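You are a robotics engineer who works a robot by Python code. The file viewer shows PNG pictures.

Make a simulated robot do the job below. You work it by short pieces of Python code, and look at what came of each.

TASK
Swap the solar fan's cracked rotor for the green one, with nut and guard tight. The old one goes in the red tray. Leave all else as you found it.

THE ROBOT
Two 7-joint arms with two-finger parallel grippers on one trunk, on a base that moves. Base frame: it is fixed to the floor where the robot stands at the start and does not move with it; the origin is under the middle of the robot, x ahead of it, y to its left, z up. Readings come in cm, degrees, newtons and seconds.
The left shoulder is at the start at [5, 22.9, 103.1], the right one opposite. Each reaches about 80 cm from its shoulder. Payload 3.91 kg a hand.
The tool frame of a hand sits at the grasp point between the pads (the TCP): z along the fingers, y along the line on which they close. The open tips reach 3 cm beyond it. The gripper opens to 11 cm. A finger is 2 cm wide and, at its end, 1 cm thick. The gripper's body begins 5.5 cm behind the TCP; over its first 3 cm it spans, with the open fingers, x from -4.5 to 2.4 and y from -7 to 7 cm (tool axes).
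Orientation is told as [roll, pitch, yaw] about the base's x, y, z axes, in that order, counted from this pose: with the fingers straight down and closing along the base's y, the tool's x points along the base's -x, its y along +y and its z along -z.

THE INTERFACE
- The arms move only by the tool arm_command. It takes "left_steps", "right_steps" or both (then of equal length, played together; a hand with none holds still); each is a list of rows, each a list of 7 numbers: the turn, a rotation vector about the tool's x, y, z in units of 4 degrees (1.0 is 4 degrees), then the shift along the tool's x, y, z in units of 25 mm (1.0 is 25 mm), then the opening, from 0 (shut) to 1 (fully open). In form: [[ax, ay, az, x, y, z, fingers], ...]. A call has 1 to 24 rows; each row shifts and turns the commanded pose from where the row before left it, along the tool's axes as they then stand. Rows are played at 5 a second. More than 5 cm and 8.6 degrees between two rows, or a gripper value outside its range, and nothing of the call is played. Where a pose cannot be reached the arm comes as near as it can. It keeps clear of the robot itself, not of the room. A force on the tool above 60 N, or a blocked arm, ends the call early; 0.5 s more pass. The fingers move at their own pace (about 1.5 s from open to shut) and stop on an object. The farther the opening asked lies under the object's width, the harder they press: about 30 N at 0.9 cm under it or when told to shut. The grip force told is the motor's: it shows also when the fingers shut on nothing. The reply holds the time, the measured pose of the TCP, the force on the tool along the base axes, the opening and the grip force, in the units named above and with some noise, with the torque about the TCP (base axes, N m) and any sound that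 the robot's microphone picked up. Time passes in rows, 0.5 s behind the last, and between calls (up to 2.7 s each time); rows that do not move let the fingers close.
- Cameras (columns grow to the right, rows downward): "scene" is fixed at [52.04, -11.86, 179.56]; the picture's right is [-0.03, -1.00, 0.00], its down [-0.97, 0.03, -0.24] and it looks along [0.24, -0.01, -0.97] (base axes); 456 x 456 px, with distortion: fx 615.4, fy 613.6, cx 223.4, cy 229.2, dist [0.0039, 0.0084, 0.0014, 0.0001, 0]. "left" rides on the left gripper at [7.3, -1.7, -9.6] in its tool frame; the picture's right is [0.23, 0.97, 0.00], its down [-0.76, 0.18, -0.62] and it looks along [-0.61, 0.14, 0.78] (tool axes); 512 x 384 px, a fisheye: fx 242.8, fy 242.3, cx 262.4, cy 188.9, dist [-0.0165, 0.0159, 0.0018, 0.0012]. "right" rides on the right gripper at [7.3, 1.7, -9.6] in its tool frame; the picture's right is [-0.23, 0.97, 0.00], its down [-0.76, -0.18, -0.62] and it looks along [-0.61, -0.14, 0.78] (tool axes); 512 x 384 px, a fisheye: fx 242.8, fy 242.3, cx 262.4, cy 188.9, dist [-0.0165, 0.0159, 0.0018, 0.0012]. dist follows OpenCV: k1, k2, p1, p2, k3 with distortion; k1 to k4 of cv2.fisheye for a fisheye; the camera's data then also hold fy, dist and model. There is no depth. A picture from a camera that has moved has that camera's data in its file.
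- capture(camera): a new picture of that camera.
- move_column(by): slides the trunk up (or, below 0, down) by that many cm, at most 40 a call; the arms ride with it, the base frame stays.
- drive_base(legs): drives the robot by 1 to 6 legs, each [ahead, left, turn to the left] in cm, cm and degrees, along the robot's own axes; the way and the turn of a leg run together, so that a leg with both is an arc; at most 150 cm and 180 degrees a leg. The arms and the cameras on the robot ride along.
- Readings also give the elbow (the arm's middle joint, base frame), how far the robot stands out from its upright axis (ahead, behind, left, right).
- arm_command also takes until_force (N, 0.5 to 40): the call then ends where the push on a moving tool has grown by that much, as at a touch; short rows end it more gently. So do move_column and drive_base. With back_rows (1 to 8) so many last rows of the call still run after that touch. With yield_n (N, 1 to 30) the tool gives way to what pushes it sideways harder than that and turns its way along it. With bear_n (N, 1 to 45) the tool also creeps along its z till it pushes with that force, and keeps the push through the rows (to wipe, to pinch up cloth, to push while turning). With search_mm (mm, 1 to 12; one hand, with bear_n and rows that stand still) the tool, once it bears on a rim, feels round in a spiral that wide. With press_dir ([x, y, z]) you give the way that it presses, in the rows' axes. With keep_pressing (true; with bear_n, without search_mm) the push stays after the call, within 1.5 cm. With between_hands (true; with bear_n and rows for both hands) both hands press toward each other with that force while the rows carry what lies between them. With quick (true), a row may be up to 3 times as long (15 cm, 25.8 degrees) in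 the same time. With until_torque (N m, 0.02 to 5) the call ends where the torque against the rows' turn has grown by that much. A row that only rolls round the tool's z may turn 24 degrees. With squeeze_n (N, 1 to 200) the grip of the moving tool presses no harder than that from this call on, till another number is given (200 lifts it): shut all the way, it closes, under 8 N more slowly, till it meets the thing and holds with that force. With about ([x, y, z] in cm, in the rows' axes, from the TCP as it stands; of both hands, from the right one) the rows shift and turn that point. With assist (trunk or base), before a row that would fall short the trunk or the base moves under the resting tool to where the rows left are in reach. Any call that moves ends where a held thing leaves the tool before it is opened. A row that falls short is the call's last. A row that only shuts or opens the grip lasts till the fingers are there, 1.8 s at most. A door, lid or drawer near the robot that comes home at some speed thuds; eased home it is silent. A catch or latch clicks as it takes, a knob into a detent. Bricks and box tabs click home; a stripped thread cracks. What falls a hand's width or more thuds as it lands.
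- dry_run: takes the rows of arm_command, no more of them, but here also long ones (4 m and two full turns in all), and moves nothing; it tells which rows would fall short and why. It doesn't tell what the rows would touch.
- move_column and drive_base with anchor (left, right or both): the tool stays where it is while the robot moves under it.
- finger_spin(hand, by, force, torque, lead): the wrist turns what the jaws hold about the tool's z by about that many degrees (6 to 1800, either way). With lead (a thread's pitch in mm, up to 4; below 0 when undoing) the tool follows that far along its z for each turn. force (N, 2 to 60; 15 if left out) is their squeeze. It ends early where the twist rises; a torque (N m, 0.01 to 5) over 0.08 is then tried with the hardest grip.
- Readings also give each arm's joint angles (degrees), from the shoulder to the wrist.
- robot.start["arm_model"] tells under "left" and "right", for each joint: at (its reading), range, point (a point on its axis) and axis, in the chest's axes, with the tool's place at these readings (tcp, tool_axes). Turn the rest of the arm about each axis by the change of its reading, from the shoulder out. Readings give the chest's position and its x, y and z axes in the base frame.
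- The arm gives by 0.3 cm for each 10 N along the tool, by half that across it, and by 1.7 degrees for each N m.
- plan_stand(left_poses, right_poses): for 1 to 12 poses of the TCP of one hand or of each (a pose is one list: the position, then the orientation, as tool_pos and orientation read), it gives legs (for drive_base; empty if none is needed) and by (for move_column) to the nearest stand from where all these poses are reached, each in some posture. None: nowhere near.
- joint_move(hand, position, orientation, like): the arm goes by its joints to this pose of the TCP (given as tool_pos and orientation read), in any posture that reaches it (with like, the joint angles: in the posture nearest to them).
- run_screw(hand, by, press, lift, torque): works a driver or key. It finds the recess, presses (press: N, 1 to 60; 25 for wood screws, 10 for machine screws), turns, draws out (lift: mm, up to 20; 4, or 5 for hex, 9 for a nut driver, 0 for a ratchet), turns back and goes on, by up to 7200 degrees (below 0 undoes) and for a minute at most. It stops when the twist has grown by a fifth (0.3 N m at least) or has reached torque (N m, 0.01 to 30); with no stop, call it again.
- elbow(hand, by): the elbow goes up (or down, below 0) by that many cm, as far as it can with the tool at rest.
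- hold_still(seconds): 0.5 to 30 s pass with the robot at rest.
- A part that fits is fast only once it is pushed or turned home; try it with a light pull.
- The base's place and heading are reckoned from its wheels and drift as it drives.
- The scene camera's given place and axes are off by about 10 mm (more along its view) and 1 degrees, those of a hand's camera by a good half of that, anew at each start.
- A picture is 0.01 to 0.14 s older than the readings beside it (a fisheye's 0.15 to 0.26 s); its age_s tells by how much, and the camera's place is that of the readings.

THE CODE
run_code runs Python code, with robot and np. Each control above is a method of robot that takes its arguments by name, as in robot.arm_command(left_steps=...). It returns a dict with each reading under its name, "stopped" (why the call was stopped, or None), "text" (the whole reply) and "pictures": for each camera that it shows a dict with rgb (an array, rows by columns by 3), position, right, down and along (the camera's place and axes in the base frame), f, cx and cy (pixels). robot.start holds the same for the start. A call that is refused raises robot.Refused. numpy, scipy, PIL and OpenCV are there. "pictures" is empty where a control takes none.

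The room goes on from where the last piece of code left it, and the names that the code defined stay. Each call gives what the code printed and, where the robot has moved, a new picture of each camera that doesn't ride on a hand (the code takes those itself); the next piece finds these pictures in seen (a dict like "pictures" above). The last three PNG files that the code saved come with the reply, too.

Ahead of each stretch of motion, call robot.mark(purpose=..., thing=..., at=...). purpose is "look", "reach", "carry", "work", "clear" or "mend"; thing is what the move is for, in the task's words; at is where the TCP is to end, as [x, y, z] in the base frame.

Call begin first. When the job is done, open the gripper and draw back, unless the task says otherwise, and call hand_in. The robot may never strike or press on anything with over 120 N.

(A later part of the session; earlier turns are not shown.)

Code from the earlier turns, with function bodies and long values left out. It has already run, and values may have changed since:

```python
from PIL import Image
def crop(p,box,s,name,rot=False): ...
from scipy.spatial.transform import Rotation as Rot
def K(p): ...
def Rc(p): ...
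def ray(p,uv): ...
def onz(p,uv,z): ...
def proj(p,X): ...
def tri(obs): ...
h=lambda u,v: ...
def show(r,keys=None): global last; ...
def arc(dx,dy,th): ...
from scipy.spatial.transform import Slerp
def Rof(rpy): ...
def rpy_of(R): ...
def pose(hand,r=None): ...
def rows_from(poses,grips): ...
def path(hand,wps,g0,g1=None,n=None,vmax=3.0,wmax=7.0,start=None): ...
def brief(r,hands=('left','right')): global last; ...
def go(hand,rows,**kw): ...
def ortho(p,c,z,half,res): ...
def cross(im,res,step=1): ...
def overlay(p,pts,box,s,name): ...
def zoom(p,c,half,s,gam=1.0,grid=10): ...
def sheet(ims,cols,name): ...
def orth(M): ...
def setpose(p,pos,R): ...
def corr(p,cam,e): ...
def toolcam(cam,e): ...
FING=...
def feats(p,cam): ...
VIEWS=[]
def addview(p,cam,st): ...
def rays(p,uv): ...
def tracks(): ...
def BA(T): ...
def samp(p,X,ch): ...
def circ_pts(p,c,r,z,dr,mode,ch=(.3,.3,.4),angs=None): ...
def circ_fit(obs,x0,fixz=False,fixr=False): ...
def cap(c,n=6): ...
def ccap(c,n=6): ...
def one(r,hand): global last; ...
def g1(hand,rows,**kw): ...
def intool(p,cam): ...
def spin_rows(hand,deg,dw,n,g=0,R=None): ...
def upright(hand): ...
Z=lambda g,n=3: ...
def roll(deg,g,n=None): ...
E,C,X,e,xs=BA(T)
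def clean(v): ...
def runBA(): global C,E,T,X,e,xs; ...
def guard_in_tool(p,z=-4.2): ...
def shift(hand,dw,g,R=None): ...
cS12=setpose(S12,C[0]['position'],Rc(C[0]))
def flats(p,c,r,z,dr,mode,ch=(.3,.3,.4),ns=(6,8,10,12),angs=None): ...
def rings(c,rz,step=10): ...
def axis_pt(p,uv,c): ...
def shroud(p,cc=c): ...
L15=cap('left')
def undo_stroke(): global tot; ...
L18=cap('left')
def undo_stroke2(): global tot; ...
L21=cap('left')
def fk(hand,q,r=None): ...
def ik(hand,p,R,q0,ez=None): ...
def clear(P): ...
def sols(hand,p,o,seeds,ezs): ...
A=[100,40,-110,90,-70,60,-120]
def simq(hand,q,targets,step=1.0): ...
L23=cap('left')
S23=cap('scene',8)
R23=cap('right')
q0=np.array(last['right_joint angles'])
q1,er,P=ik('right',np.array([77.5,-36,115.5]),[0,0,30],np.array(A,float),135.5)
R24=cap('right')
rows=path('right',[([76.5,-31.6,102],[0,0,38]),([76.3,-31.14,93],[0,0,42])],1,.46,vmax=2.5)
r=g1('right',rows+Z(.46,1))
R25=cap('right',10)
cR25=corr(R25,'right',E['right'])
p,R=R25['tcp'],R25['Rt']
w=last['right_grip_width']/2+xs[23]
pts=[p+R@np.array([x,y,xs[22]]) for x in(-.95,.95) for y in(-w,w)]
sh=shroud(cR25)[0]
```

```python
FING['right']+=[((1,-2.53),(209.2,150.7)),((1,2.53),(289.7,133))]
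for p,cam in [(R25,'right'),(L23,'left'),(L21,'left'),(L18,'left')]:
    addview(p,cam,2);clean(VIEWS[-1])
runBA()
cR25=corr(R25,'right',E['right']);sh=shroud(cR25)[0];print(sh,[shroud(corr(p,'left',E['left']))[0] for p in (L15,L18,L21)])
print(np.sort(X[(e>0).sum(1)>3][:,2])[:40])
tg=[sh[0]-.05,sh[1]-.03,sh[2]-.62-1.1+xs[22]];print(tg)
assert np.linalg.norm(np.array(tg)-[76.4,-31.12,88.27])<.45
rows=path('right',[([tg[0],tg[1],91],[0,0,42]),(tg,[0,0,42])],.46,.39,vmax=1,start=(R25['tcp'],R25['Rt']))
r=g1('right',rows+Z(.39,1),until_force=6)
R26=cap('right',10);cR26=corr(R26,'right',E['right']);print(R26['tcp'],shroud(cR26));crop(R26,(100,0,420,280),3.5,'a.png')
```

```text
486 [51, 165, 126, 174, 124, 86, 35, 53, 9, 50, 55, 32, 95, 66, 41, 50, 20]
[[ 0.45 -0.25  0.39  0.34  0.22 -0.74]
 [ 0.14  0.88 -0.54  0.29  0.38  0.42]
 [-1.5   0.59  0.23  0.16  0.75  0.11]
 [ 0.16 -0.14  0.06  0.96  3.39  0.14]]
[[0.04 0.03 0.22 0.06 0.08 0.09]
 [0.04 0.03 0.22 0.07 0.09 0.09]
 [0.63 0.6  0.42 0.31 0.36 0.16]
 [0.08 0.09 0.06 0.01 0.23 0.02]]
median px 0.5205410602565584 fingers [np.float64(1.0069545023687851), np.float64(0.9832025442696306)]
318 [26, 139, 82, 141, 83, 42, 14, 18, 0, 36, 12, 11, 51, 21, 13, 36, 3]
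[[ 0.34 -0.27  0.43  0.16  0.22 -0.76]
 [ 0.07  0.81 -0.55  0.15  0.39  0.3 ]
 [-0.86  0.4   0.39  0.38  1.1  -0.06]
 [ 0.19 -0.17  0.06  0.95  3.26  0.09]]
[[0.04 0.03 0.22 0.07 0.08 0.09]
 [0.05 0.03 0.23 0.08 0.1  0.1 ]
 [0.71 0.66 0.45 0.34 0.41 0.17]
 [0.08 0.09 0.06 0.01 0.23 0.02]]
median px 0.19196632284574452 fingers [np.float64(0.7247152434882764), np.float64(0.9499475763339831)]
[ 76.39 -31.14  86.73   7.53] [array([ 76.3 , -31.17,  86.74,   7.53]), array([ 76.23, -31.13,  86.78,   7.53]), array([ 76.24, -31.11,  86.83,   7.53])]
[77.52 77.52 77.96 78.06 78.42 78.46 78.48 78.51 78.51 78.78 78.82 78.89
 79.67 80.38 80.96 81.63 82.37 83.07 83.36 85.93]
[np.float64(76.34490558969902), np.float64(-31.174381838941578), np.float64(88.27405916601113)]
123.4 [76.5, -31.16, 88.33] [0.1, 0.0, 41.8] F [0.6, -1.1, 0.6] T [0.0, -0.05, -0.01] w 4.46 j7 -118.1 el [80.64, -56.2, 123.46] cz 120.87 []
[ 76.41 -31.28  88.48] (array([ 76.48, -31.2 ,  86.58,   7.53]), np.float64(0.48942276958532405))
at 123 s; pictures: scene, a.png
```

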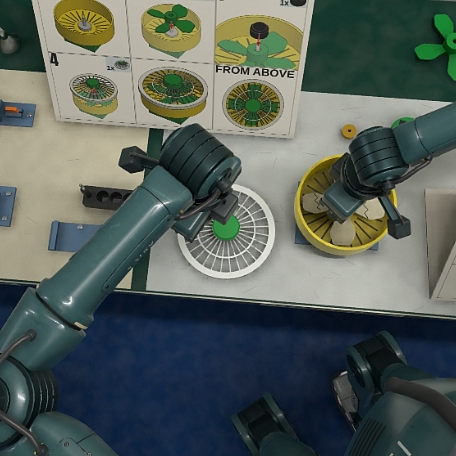

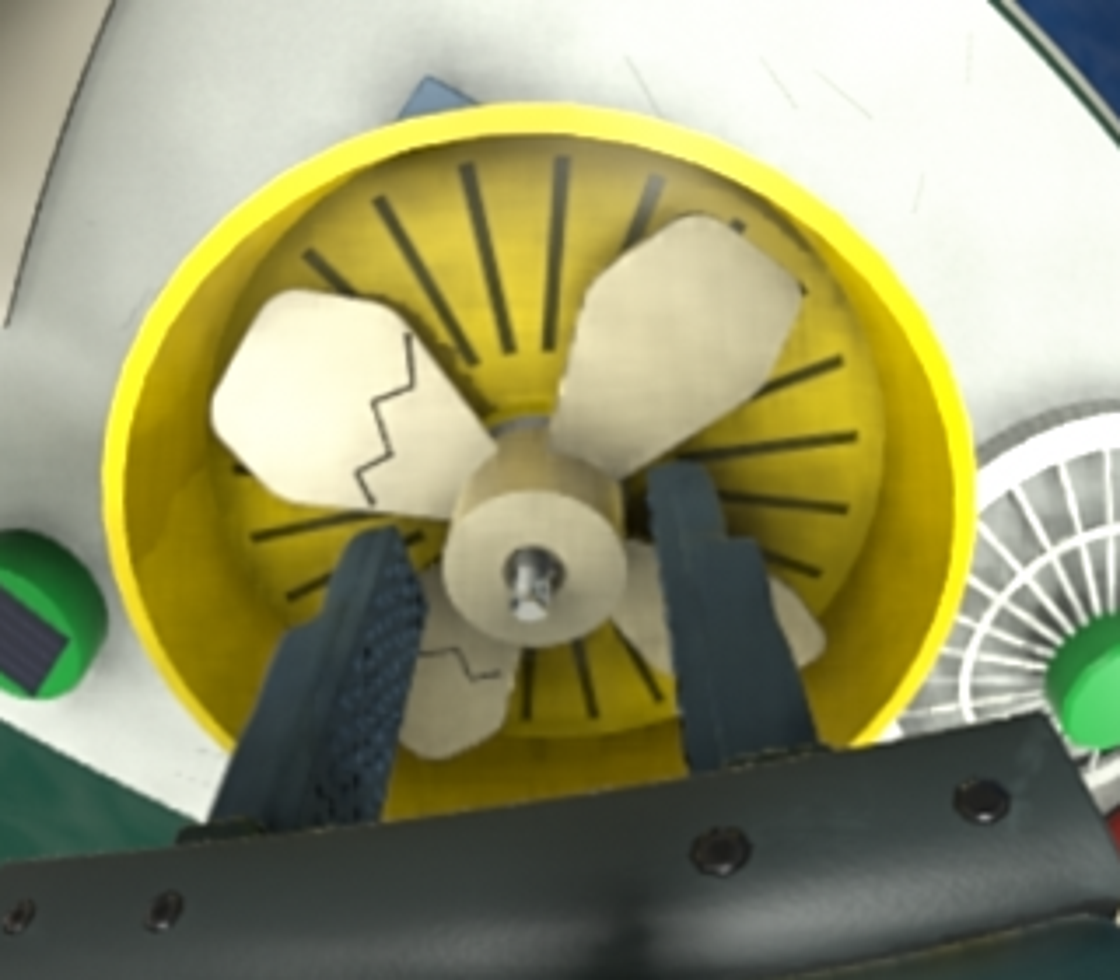

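```python
r=g1('right',shift('right',[0,0,-.25],.36)+Z(0,1))
R27=cap('right',8)
robot.mark(purpose='work',thing="cracked rotor",at=[76.4,-31.15,95])
p,R=pose('right')
r=g1('right',path('right',[(p+[0,0,4.5],R)],0,vmax=.4),until_force=12)
R28=cap('right',8);L28=cap('left');S28=cap('scene')
sheet([zoom(p,(256,150),125,3,1,0) for p in [R27,R28]],2,'a.png');Image.fromarray(zoom(L28,(350,210),60,8,1,0)).save('b.png')
```

```text
124.2 [76.3, -31.21, 88.21] [0.1, 0.0, 41.8] F [-1.3, 0.3, 0.4] T [-0.03, -0.02, 0.01] w 3.0 j7 -117.9 el [80.61, -56.14, 123.32] cz 120.87 []
127.3 [76.24, -30.97, 92.57] [0.1, 0.0, 41.8] F [-0.6, 0.1, -0.7] T [-0.01, -0.01, 0.01] w 3.05 j7 -119.1 el [80.26, -57.63, 125.56] cz 120.87 []
at 127 s; pictures: scene, a.png, b.png
```

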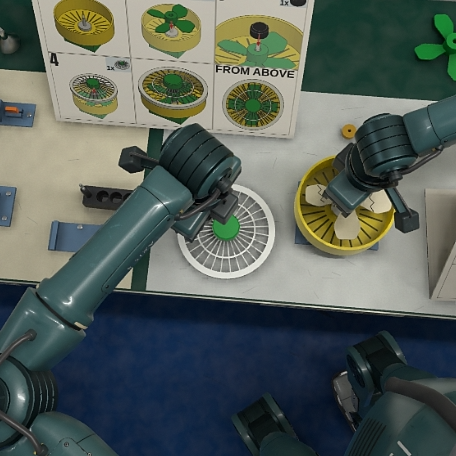

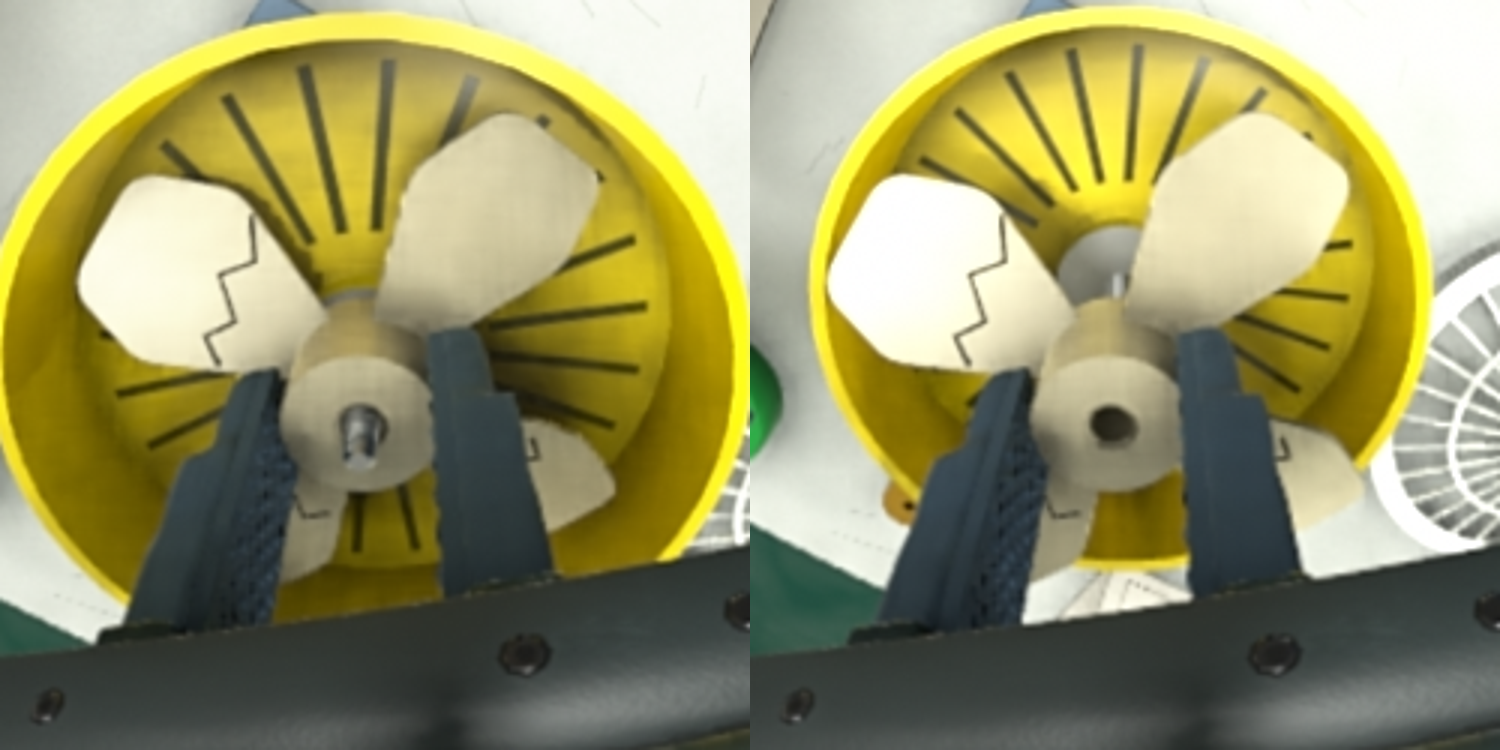

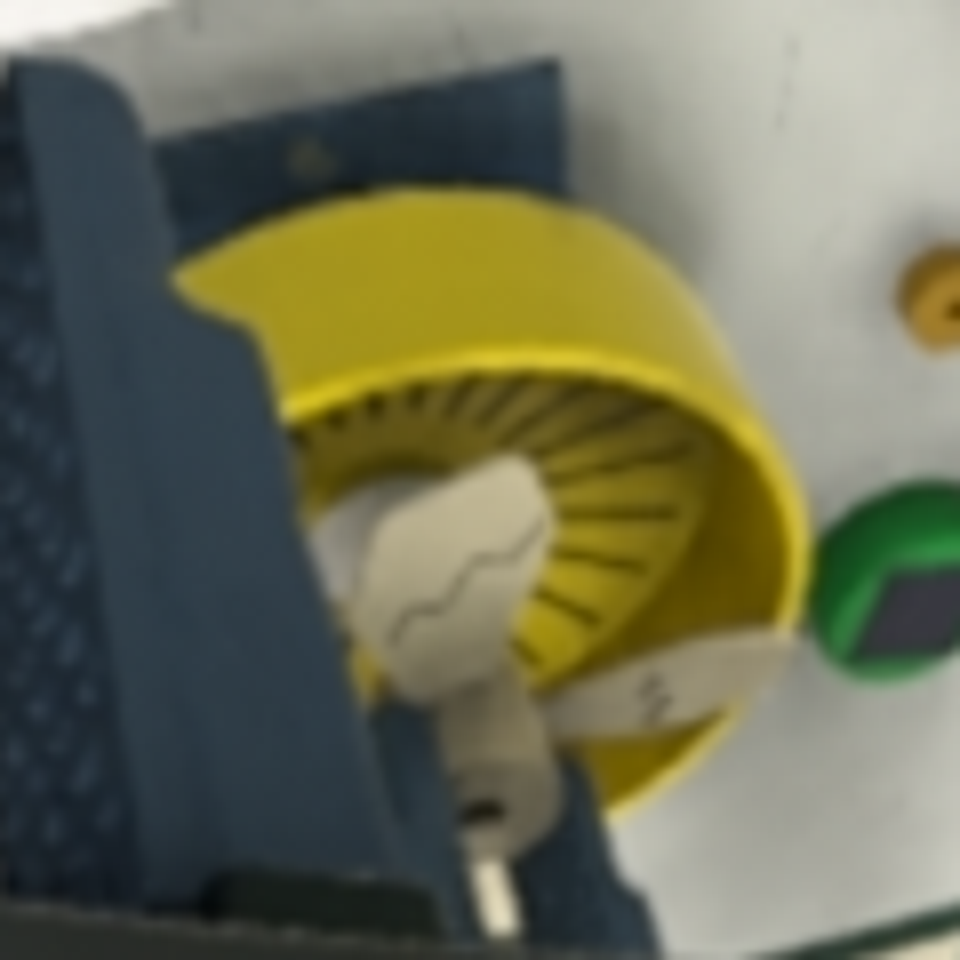

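```python
cR2=C[4];cR24=[cc for cc,v in zip(C,VIEWS) if v['p'] is R24][0]
TR=[tri([(cR2,h(*a)),(cR24,h(*b))]) for a,b in [((205,112),(69,133)),((331,128),(181,150)),((310,259),(167,284)),((197,234),(72,256))]]
print(TR,np.mean([t[0] for t in TR],0))
print('sheet top',tri([(cR2,h(611,140)),(cR24,h(301,164)),(C[2],h(596,258)),(C[1],h(146,211))]))
robot.mark(purpose='carry',thing="cracked rotor",at=[93,-81,83.5])
rows=path('right',[([78,-31.5,97],[0,0,40]),([92,-40,99],[0,0,10]),([97,-58,98],[0,0,-22])],0,vmax=2.8)
print(len(rows),robot.dry_run(right_steps=rows)['text'])
r=g1('right',rows+Z(0,1));print(last['right_joint angles'],clear(fk('right',last['right_joint angles'])[2]))
R29=cap('right',8);crop(R29,(0,0,512,384),2,'a.png');S29=cap('scene',12);L29=cap('left',12)
sheet([zoom(S29,(345,204),20,16,1,0),zoom(L29,(340,224),20,16,1,0)],2,'b.png')
```

```text
[(array([ 83.35, -88.72,  81.02]), [0.04, 0.04]), (array([ 85.13, -72.8 ,  77.78]), [0.12, 0.12]), (array([100.97, -73.06,  81.56]), [0.05, 0.05]), (array([ 99.36, -89.73,  82.31]), [0.1, 0.1])] [ 92.2  -81.08  80.67]
sheet top (array([ 76.63, -46.25, 103.95]), [0.14, 0.1, 0.21, 0.15])
17 every row is in reach
131.2 [96.85, -58.35, 97.87] [-0.1, 0.1, -22.0] F [-0.6, -0.1, 0.3] T [0.04, 0.02, 0.02] w 3.05 j7 -119.1 el [72.93, -74.86, 123.87] cz 120.88 []
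[110.4, 70.6, -124.1, 85.3, -82.0, 75.9, -119.1] 17.95904358988173
at 131 s; pictures: scene, a.png, b.png
```

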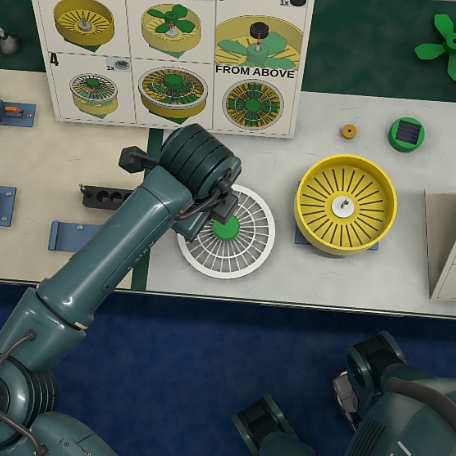

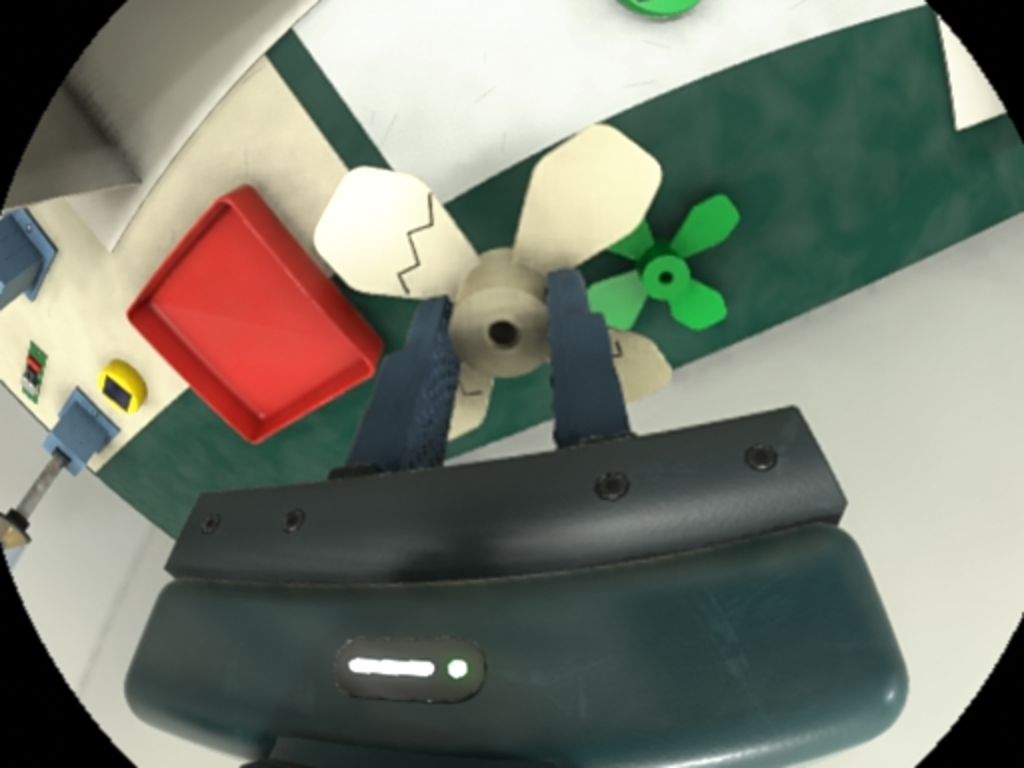

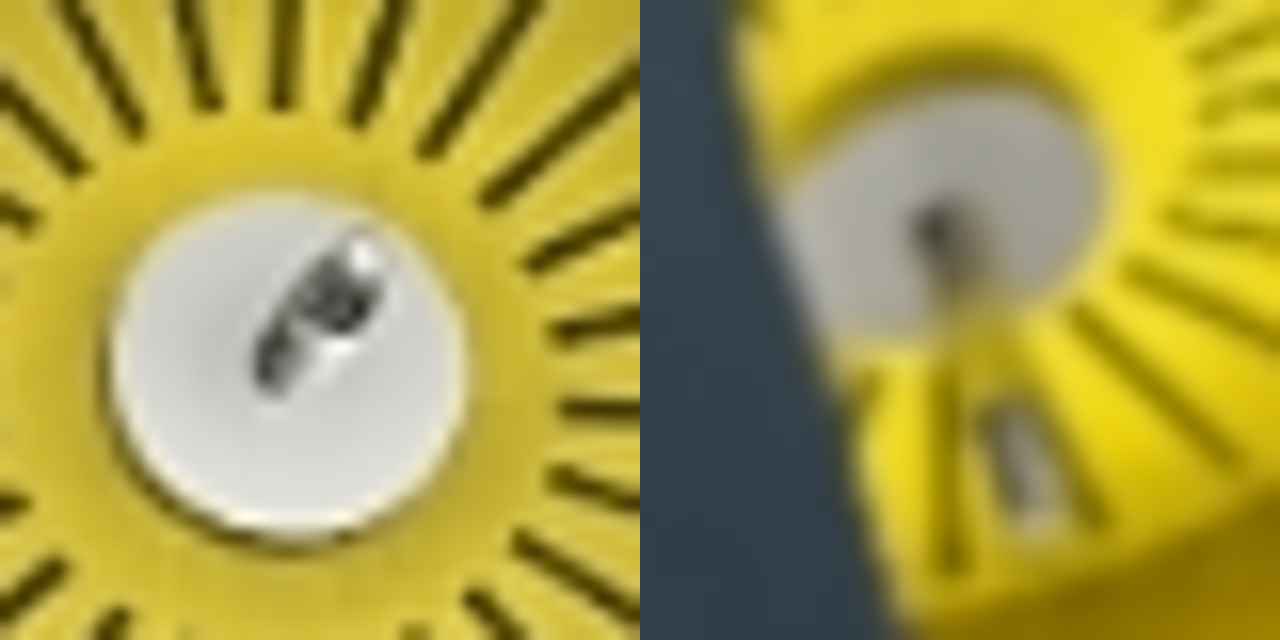

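```python
cR29=corr(R29,'right',E['right'])
TR=[tri([(cR2,h(*a)),(cR29,h(*b))]) for a,b in [((205,112),(127,314)),((331,128),(246,184)),((310,259),(385,346)),((197,234),(255,444))]]
print(TR,np.mean([t[0] for t in TR],0))
print('green',tri([(cR2,h(455,323)),(cR29,h(666,278)),(cR25,h(136,429)),(C[3],h(167,243))]))
sheet([cross(ortho(p,[92.5,-81.3],z,12,.05),.05) for z in (81,78.3) for p in [cR2,cR24,cR29]],3,'a.png')
simq('right',last['right_joint angles'],[([94,-79,94],[0,0,-40]),([93,-81.3,88],[0,0,-42]),([93,-81.3,83],[0,0,-42])],2)
```

```text
[(array([ 83.47, -88.93,  80.76]), [0.05, 0.05]), (array([ 84.99, -72.77,  78.03]), [0.05, 0.05]), (array([101.24, -73.35,  79.77]), [0.65, 0.65]), (array([100.34, -91.24,  80.31]), [0.04, 0.04])] [ 92.51 -81.58  79.72]
green (array([107.48, -53.64,  79.83]), [0.07, 0.09, 0.2, 0.16])
[94, -79, 94] [ 111.7   91.2 -126.3   73.7  -86.2   75.9 -130.8] [ 64.9 -81.7 120.2] clear 12.8
[93, -81.3, 88] [ 104.7   88.5 -133.8   68.2  -77.9   63.3 -134.3] [ 65.9 -81.1 120.1] clear 10.2
[93, -81.3, 83] [  94.7   81.2 -139.5   62.3  -64.4   51.8 -139.2] [ 68.9 -79.  119.9] clear 8.8
at 131 s; pictures: a.png
```

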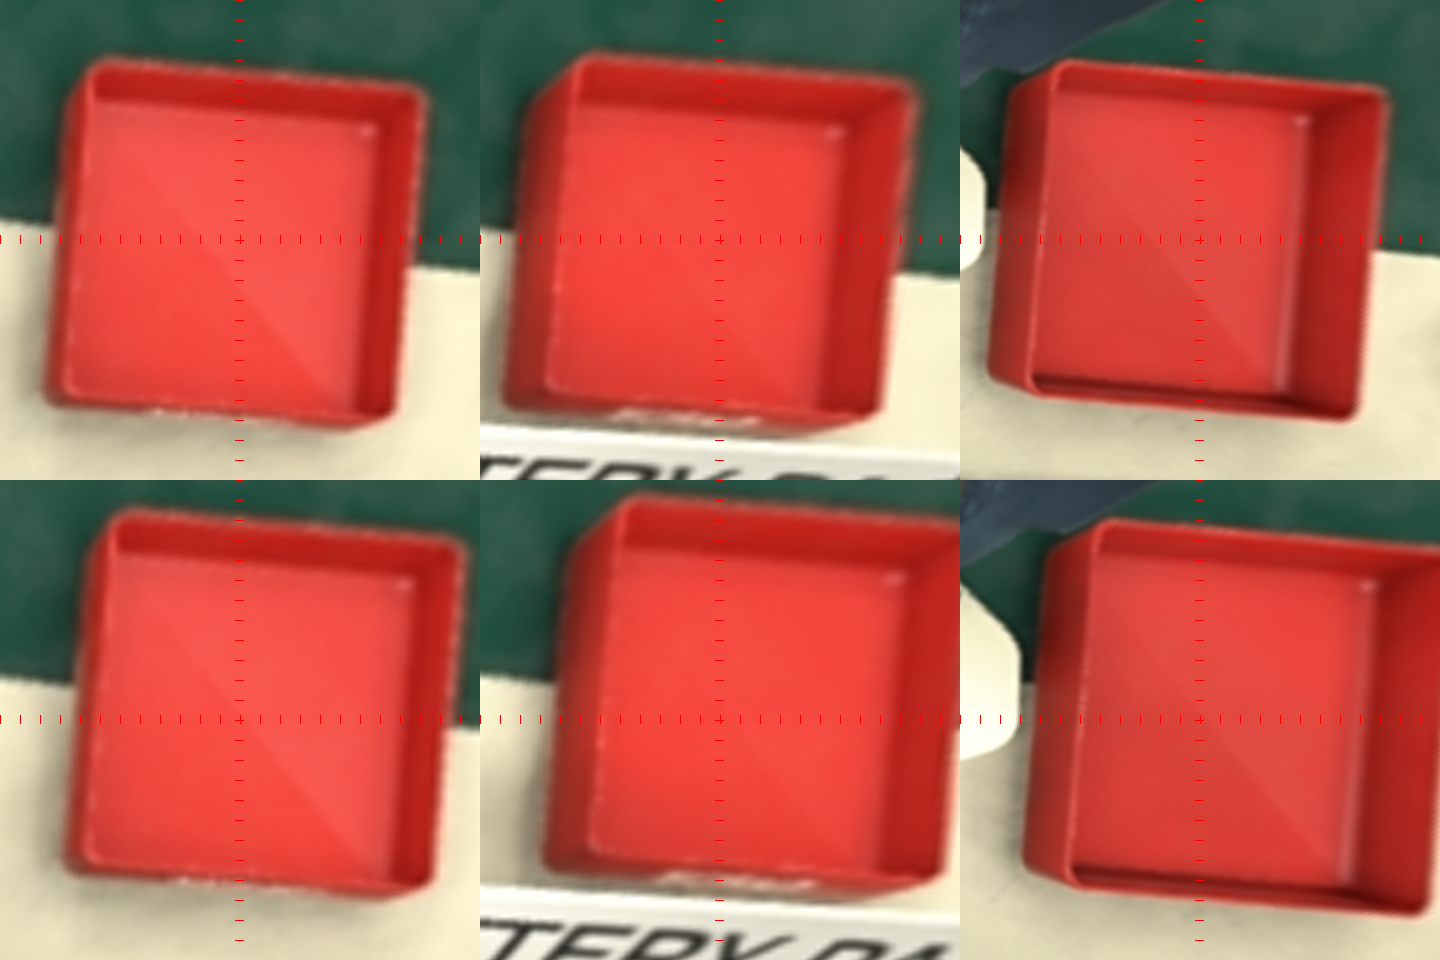

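```python
robot.mark(purpose='carry',thing="cracked rotor",at=[92.6,-81.7,83])
rows=path('right',[([94,-77,95],[0,0,-40]),([92.6,-81.7,90],[0,0,-45]),([92.6,-81.7,87.5],[0,0,-45])],0,vmax=2.6,start=(R29['tcp'],R29['Rt']))
print(len(rows),robot.dry_run(right_steps=rows)['text'])
r=g1('right',rows+Z(0,1));cl=clear(fk('right',last['right_joint angles'])[2]);print(last['right_joint angles'],cl)
R30=cap('right',6);cR30=corr(R30,'right',E['right']);crop(R30,(0,0,512,384),2,'a.png')
Image.fromarray(cross(ortho(cR30,R30['tcp'],81,12,.04),.04)).save('b.png')
simq('right',last['right_joint angles'],[([92.6,-81.7,82.7],[0,0,-45])],1)
```

```text
14 every row is in reach
134.4 [92.81, -81.73, 87.35] [0.1, 0.2, -45.0] F [0.0, 0.2, -0.4] T [0.02, -0.03, -0.03] w 3.05 j7 -132.5 el [66.16, -81.15, 119.69] cz 120.88 []
[98.4, 88.4, -128.9, 67.3, -76.7, 62.3, -132.5] 9.897306965820722
[92.6, -81.7, 82.7] [  89.8   82.3 -133.7   62.3  -66.    52.1 -136.3] [ 68.5 -79.3 119.5] clear 8.3
at 134 s; pictures: scene, a.png, b.png
```

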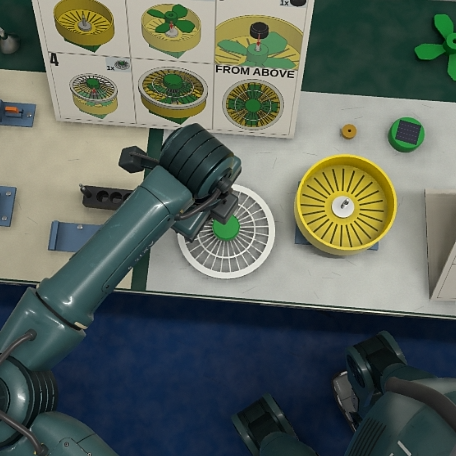

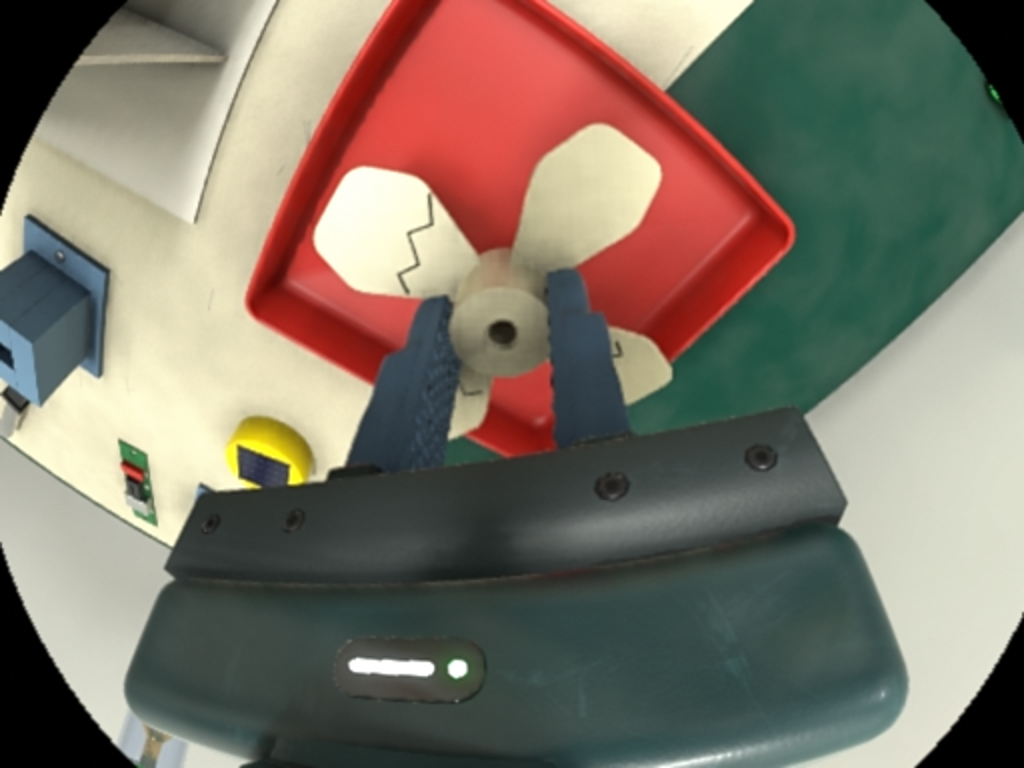

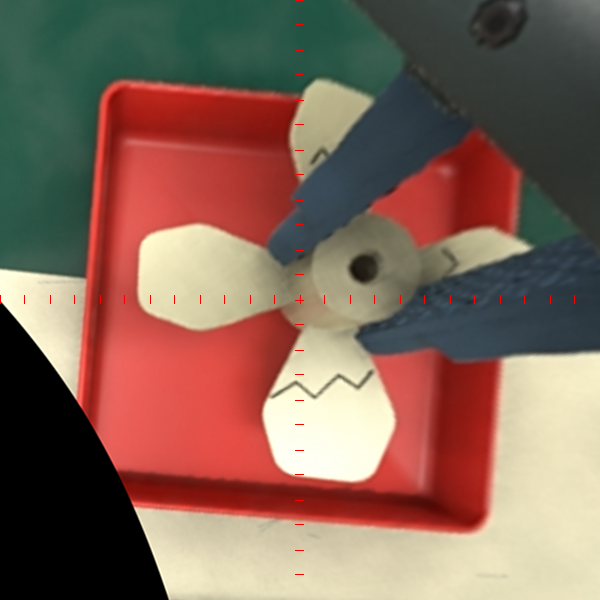

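```python
rows=[[0,0,0,0,0,d/2.5,0] for d in [.3,.5,.5,.5,.5,.5,.5,.35,.25]+[.18]*11]
r=g1('right',rows,until_force=4);print(last['right_joint angles'],clear(fk('right',last['right_joint angles'])[2]))
R31=cap('right',4);crop(R31,(0,0,512,384),2,'a.png')
sheet([cross(ortho(p,[107.5,-53.6],z,8,.04),.04) for z in (80.2,78.4) for p in [cR2,cR25,cR29,cS12]],4,'b.png')
```

```text
138.2 [92.84, -81.69, 82.74] [0.1, 0.2, -45.0] F [-0.3, 0.1, 0.7] T [0.0, -0.03, -0.01] w 3.05 j7 -136.2 el [68.29, -79.49, 119.11] cz 120.64 ["stopped in row 17 (right hand): the force on the tool changed by as much as was asked; the commanded pose now lies on the row's line, as far along as the tool got"]
[85.9, 82.7, -128.1, 62.0, -67.3, 53.5, -136.2] 8.177774591072811
at 138 s; pictures: scene, a.png, b.png
```

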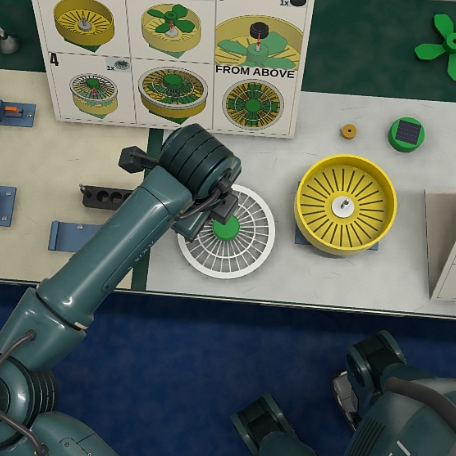

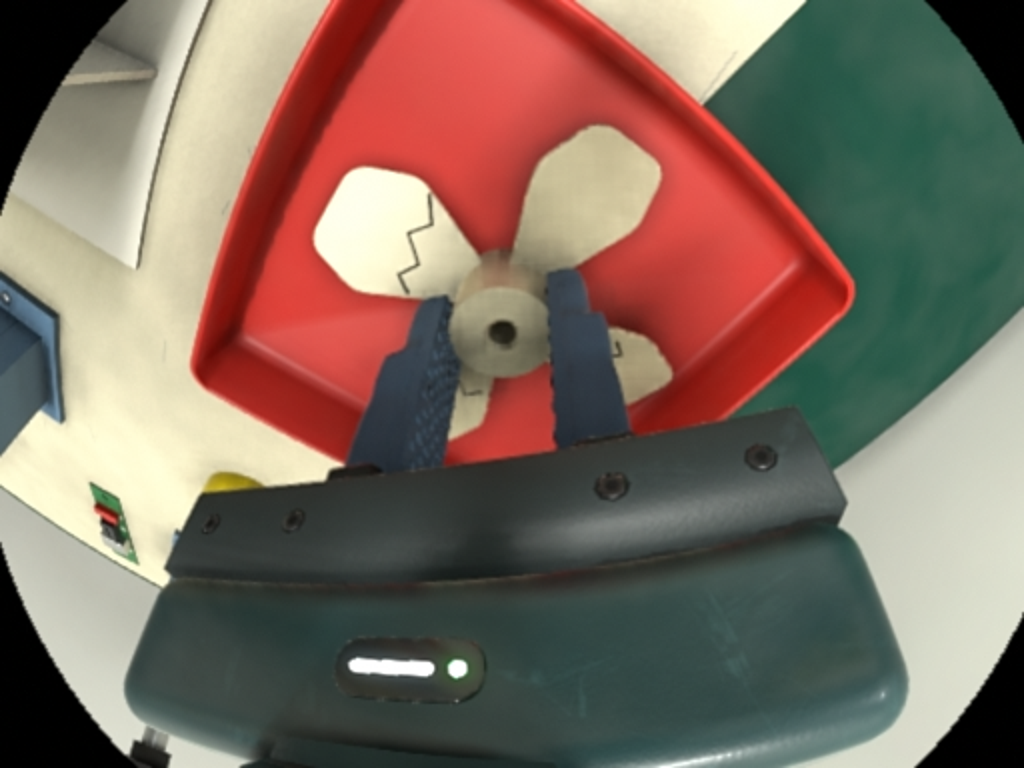

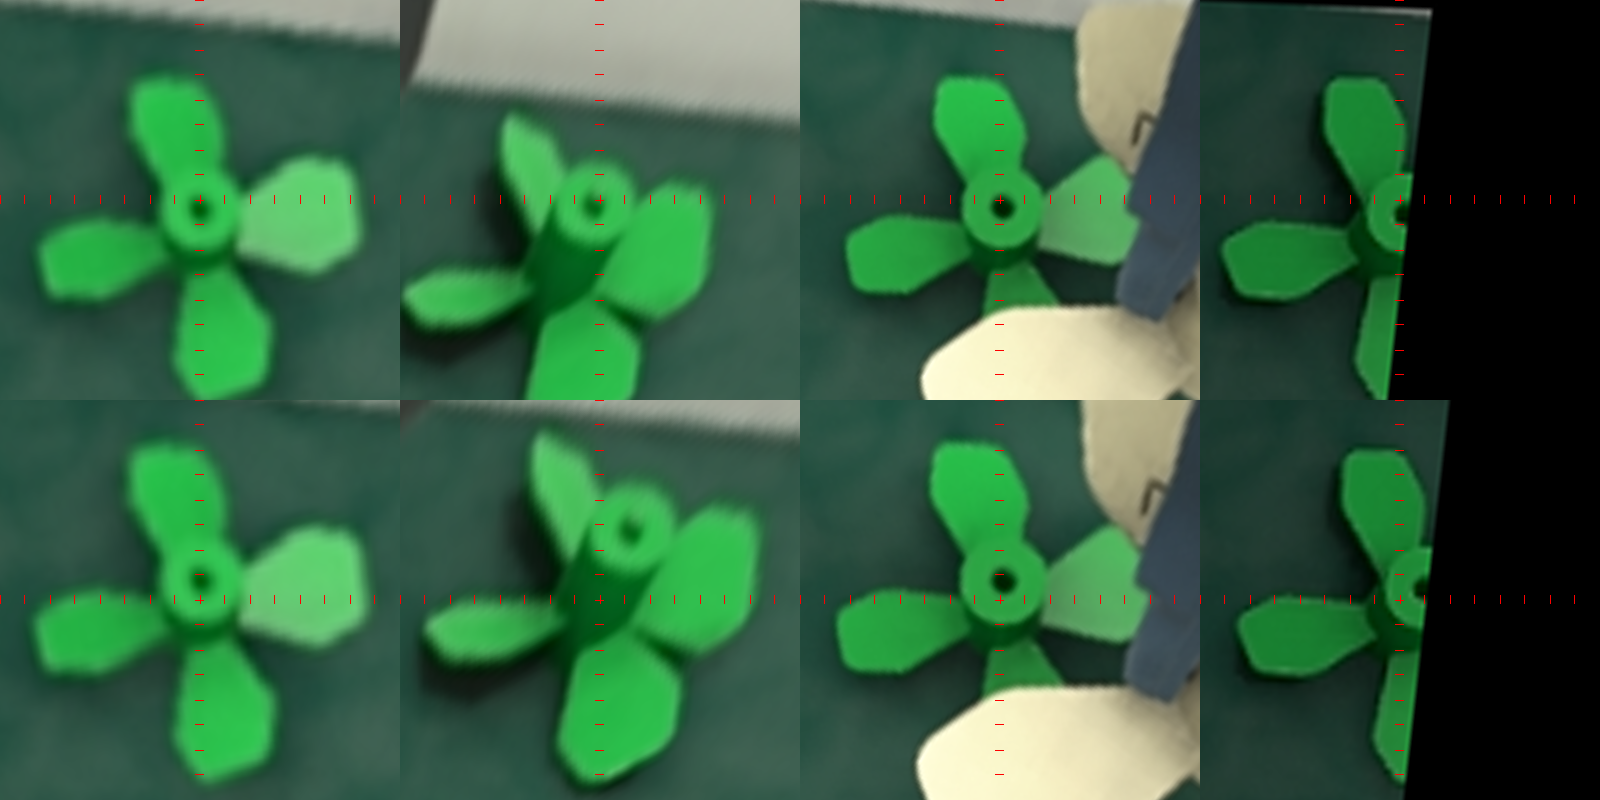

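```python
RG=Rof([0,-9,-36]);Gp=np.array([107.2,-53.65,79.75]);tg=Gp-2.65*RG[:,2];print(tg)
simq('right',last['right_joint angles'],[([93,-81,89],[0,0,-45]),([100,-66,91.5],[0,-6,-40]),(tg+[0,0,5],RG),(tg,RG)],2)
robot.mark(purpose='clear',thing="cracked rotor",at=[93,-81.5,89])
r=g1('right',Z(.43,1))
robot.mark(purpose='reach',thing="green rotor",at=[float(v) for v in tg])
rows=path('right',[([93,-81.3,88],[0,0,-45]),([100,-66,91],[0,-6,-40]),(tg+[0,0,5],RG)],.43,vmax=2.7)
d=robot.dry_run(right_steps=rows)['text'];print(len(rows),d)
if 'every row' in d:
    r=g1('right',rows+Z(.43,1));print(last['right_joint angles'],clear(fk('right',last['right_joint angles'])[2]))
    R32=cap('right',10);cR32=corr(R32,'right',E['right']);crop(R32,(0,0,512,384),2,'a.png')
    sheet([cross(ortho(p,Gp,80.3,4,.015),.015) for p in [cR32,cR29]],2,'b.png')
```

```text
[106.86 -53.41  82.37]
[93, -81, 89] [  97.1   90.  -122.5   69.9  -80.7   66.2 -130.1] [ 65.3 -81.4 119.8] clear 8.2
[100, -66, 91.5] [  98.2   72.6 -121.1   74.8  -87.1   66.1 -110.9] [ 72.6 -75.6 121.2] clear 10.4
[106.86 -53.41  87.37] [  86.6   45.9 -118.6   51.   -80.4   61.2 -111.3] [ 79.5 -63.1 118.3] clear 14.0
[106.86 -53.41  82.37] [  79.1   41.7 -117.5   42.8  -78.    56.7 -114.5] [ 79.5 -61.  115.1] clear 11.0
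138.7 [92.84, -81.68, 82.74] [0.1, 0.2, -45.0] F [0.3, -0.3, 0.0] T [-0.02, 0.0, -0.01] w 4.74 j7 -136.2 el [68.29, -79.49, 119.11] cz 120.64 []
16 every row is in reach
142.6 [106.87, -53.12, 87.48] [-0.2, -9.2, -36.1] F [-0.2, -0.9, 0.6] T [-0.02, 0.0, -0.02] w 4.74 j7 -110.7 el [79.32, -63.31, 117.78] cz 120.64 []
[83.9, 46.4, -112.2, 50.7, -85.1, 63.4, -110.7] 13.224940793157007
at 143 s; pictures: scene, a.png, b.png
```

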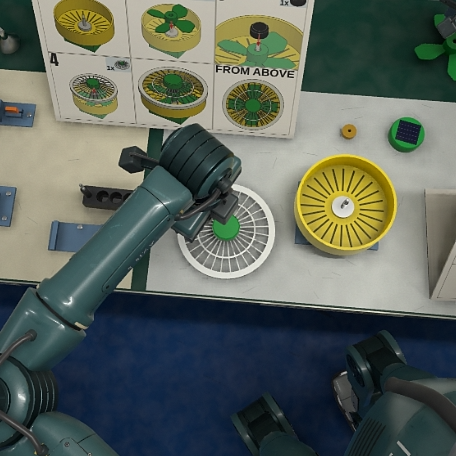

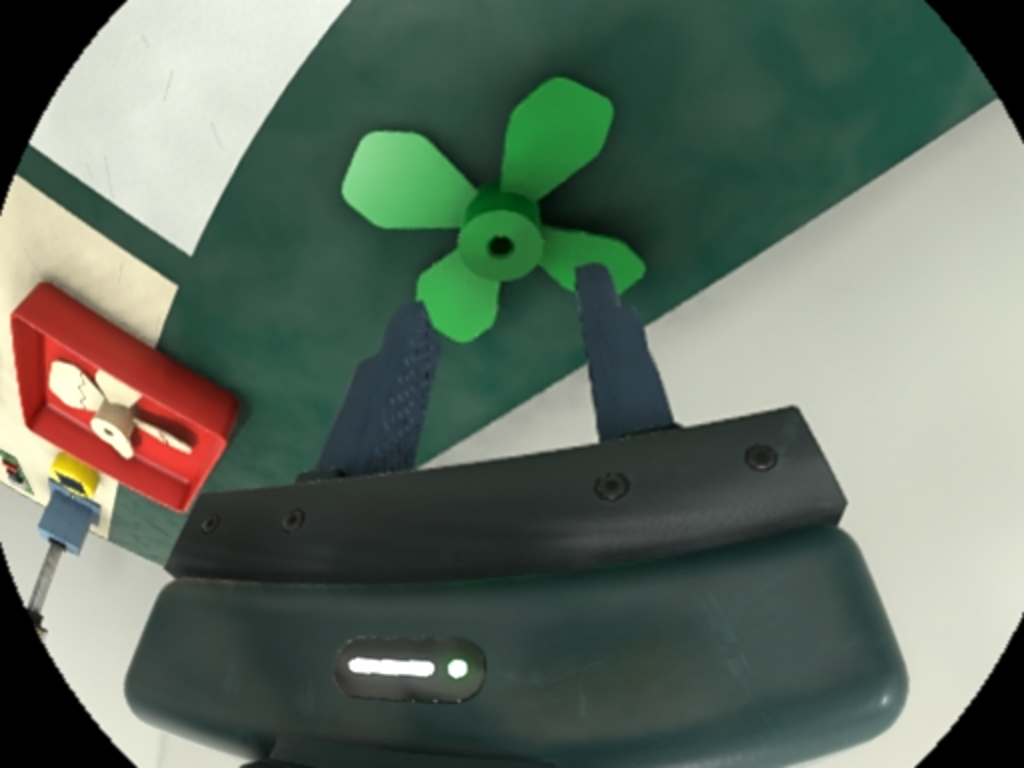

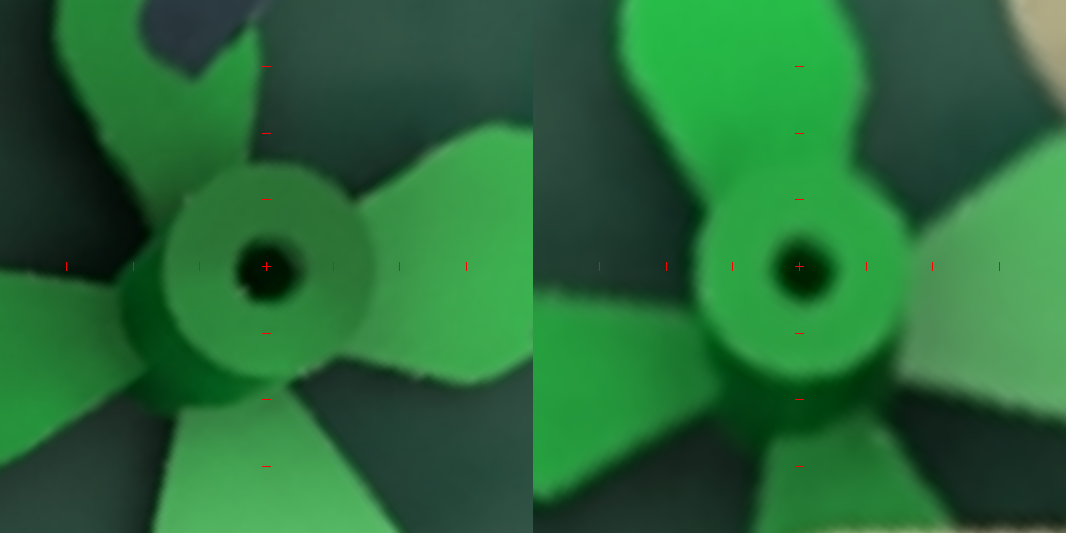

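```python
Gp=np.array([107.15,-53.7,79.75]);tg=Gp-2.65*RG[:,2]
p0=(R32['tcp']+np.array(last['right_tool_pos']))/2;print(R32['tcp'])
rows=path('right',[(tg+[0,0,2.5],RG),(tg,RG)],.43,.39,vmax=.9,start=(R32['tcp'],R32['Rt']))
r=g1('right',rows+Z(.39,1),until_force=6);print(last['right_joint angles'],clear(fk('right',last['right_joint angles'])[2]))
R33=cap('right',10);cR33=corr(R33,'right',E['right']);crop(R33,(100,0,420,280),3.5,'a.png')
G33=R33['tcp']+2.65*R33['Rt'][:,2];print(G33)
Image.fromarray(cross(ortho(cR33,G33,80.3,4,.01),.01)).save('b.png')
```

```text
[106.86 -53.29  87.3 ]
145.1 [106.79, -53.55, 82.41] [-0.2, -9.1, -35.9] F [-0.6, -1.0, 0.7] T [-0.03, 0.04, 0.03] w 4.41 j7 -113.7 el [79.32, -61.85, 114.03] cz 120.65 []
[76.8, 42.6, -111.0, 43.2, -83.5, 58.8, -113.7] 10.312628715495466
[107.16 -53.68  79.77]
at 145 s; pictures: scene, a.png, b.png
```

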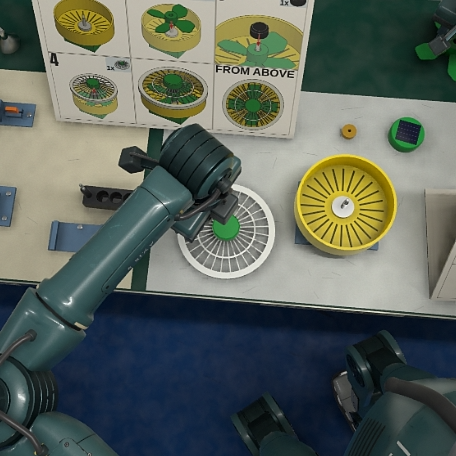

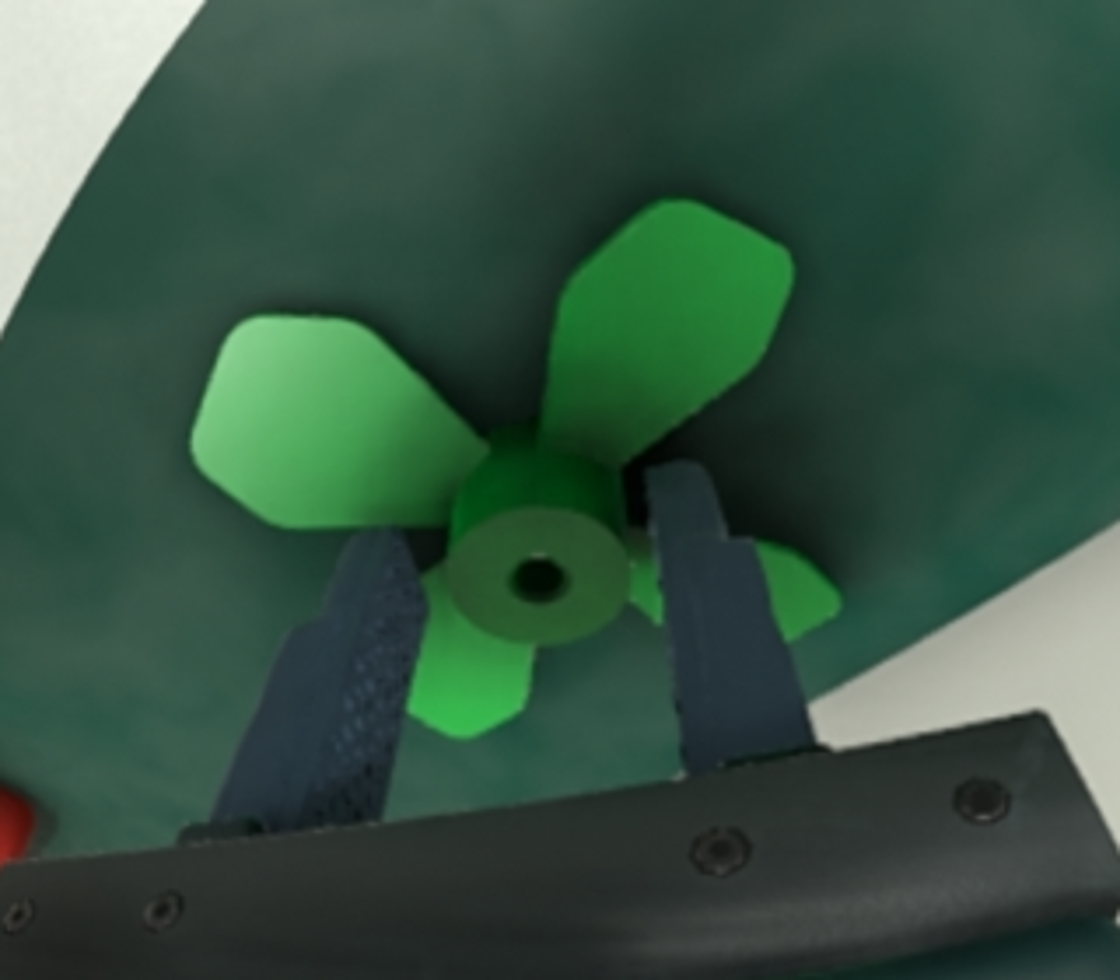

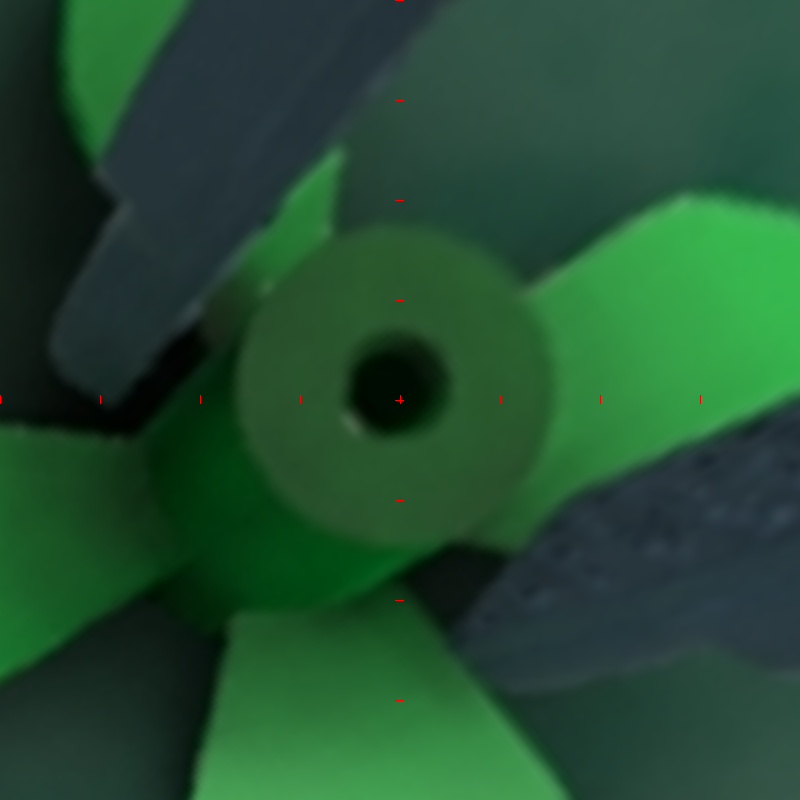

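```python
r=g1('right',shift('right',[.1,.03,0],.36)+Z(0,1))
R34=cap('right',8);cR34=corr(R34,'right',E['right'])
RF=Rot.from_euler('z',-12,degrees=True).as_matrix()@R34['Rt']
tg=np.array([76.35,-31.15,85.55])-2.65*RF[:,2];print(tg)
wps=[(R34['tcp']+[-.5,.2,5],R34['Rt']),([97,-45,95.5],R34['Rt']),([82,-33.5,97],RF),(tg+[0,0,7.5],RF)]
simq('right',last['right_joint angles'],wps+[(tg,RF)],2)
robot.mark(purpose='carry',thing="green rotor",at=[float(v) for v in tg])
rows=path('right',wps,0,vmax=2.7,start=(R34['tcp'],R34['Rt']))
d=robot.dry_run(right_steps=rows)['text'];print(len(rows),d)
sheet([zoom(p,(256,150),125,3,1,0) for p in [R33,R34]],2,'a.png')
```

```text
145.8 [106.97, -53.39, 82.46] [0.1, -9.0, -35.7] F [-0.1, 0.6, 2.0] T [0.0, 0.0, -0.04] w 3.02 j7 -114.6 el [79.5, -61.39, 114.48] cz 120.64 []
[ 76.07 -30.86  88.17]
[106.31 -53.26  87.52] [  84.3   48.2 -111.9   53.9  -86.    63.3 -109.7] [ 79.1 -64.2 117.7] clear 10.3
[97, -45, 95.5] [  98.2   53.9 -113.6   87.7  -93.5   74.   -82.7] [ 78.  -67.  122.7] clear 13.3
[82, -33.5, 97] [  99.8   40.8 -111.2  109.4  -93.5   80.5  -37.1] [ 80.  -60.3 124.1] clear 14.9
[ 76.07 -30.86  95.67] [  97.9   34.1 -111.   115.2  -95.1   80.2  -24.3] [ 80.5 -56.7 123.6] clear 15.1
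[ 76.07 -30.86  88.17] [  89.7   31.4 -116.   110.4 -104.    73.7  -22.7] [ 80.7 -55.2 119.6] clear 10.0
19 every row is in reach
at 146 s; pictures: scene, a.png
```

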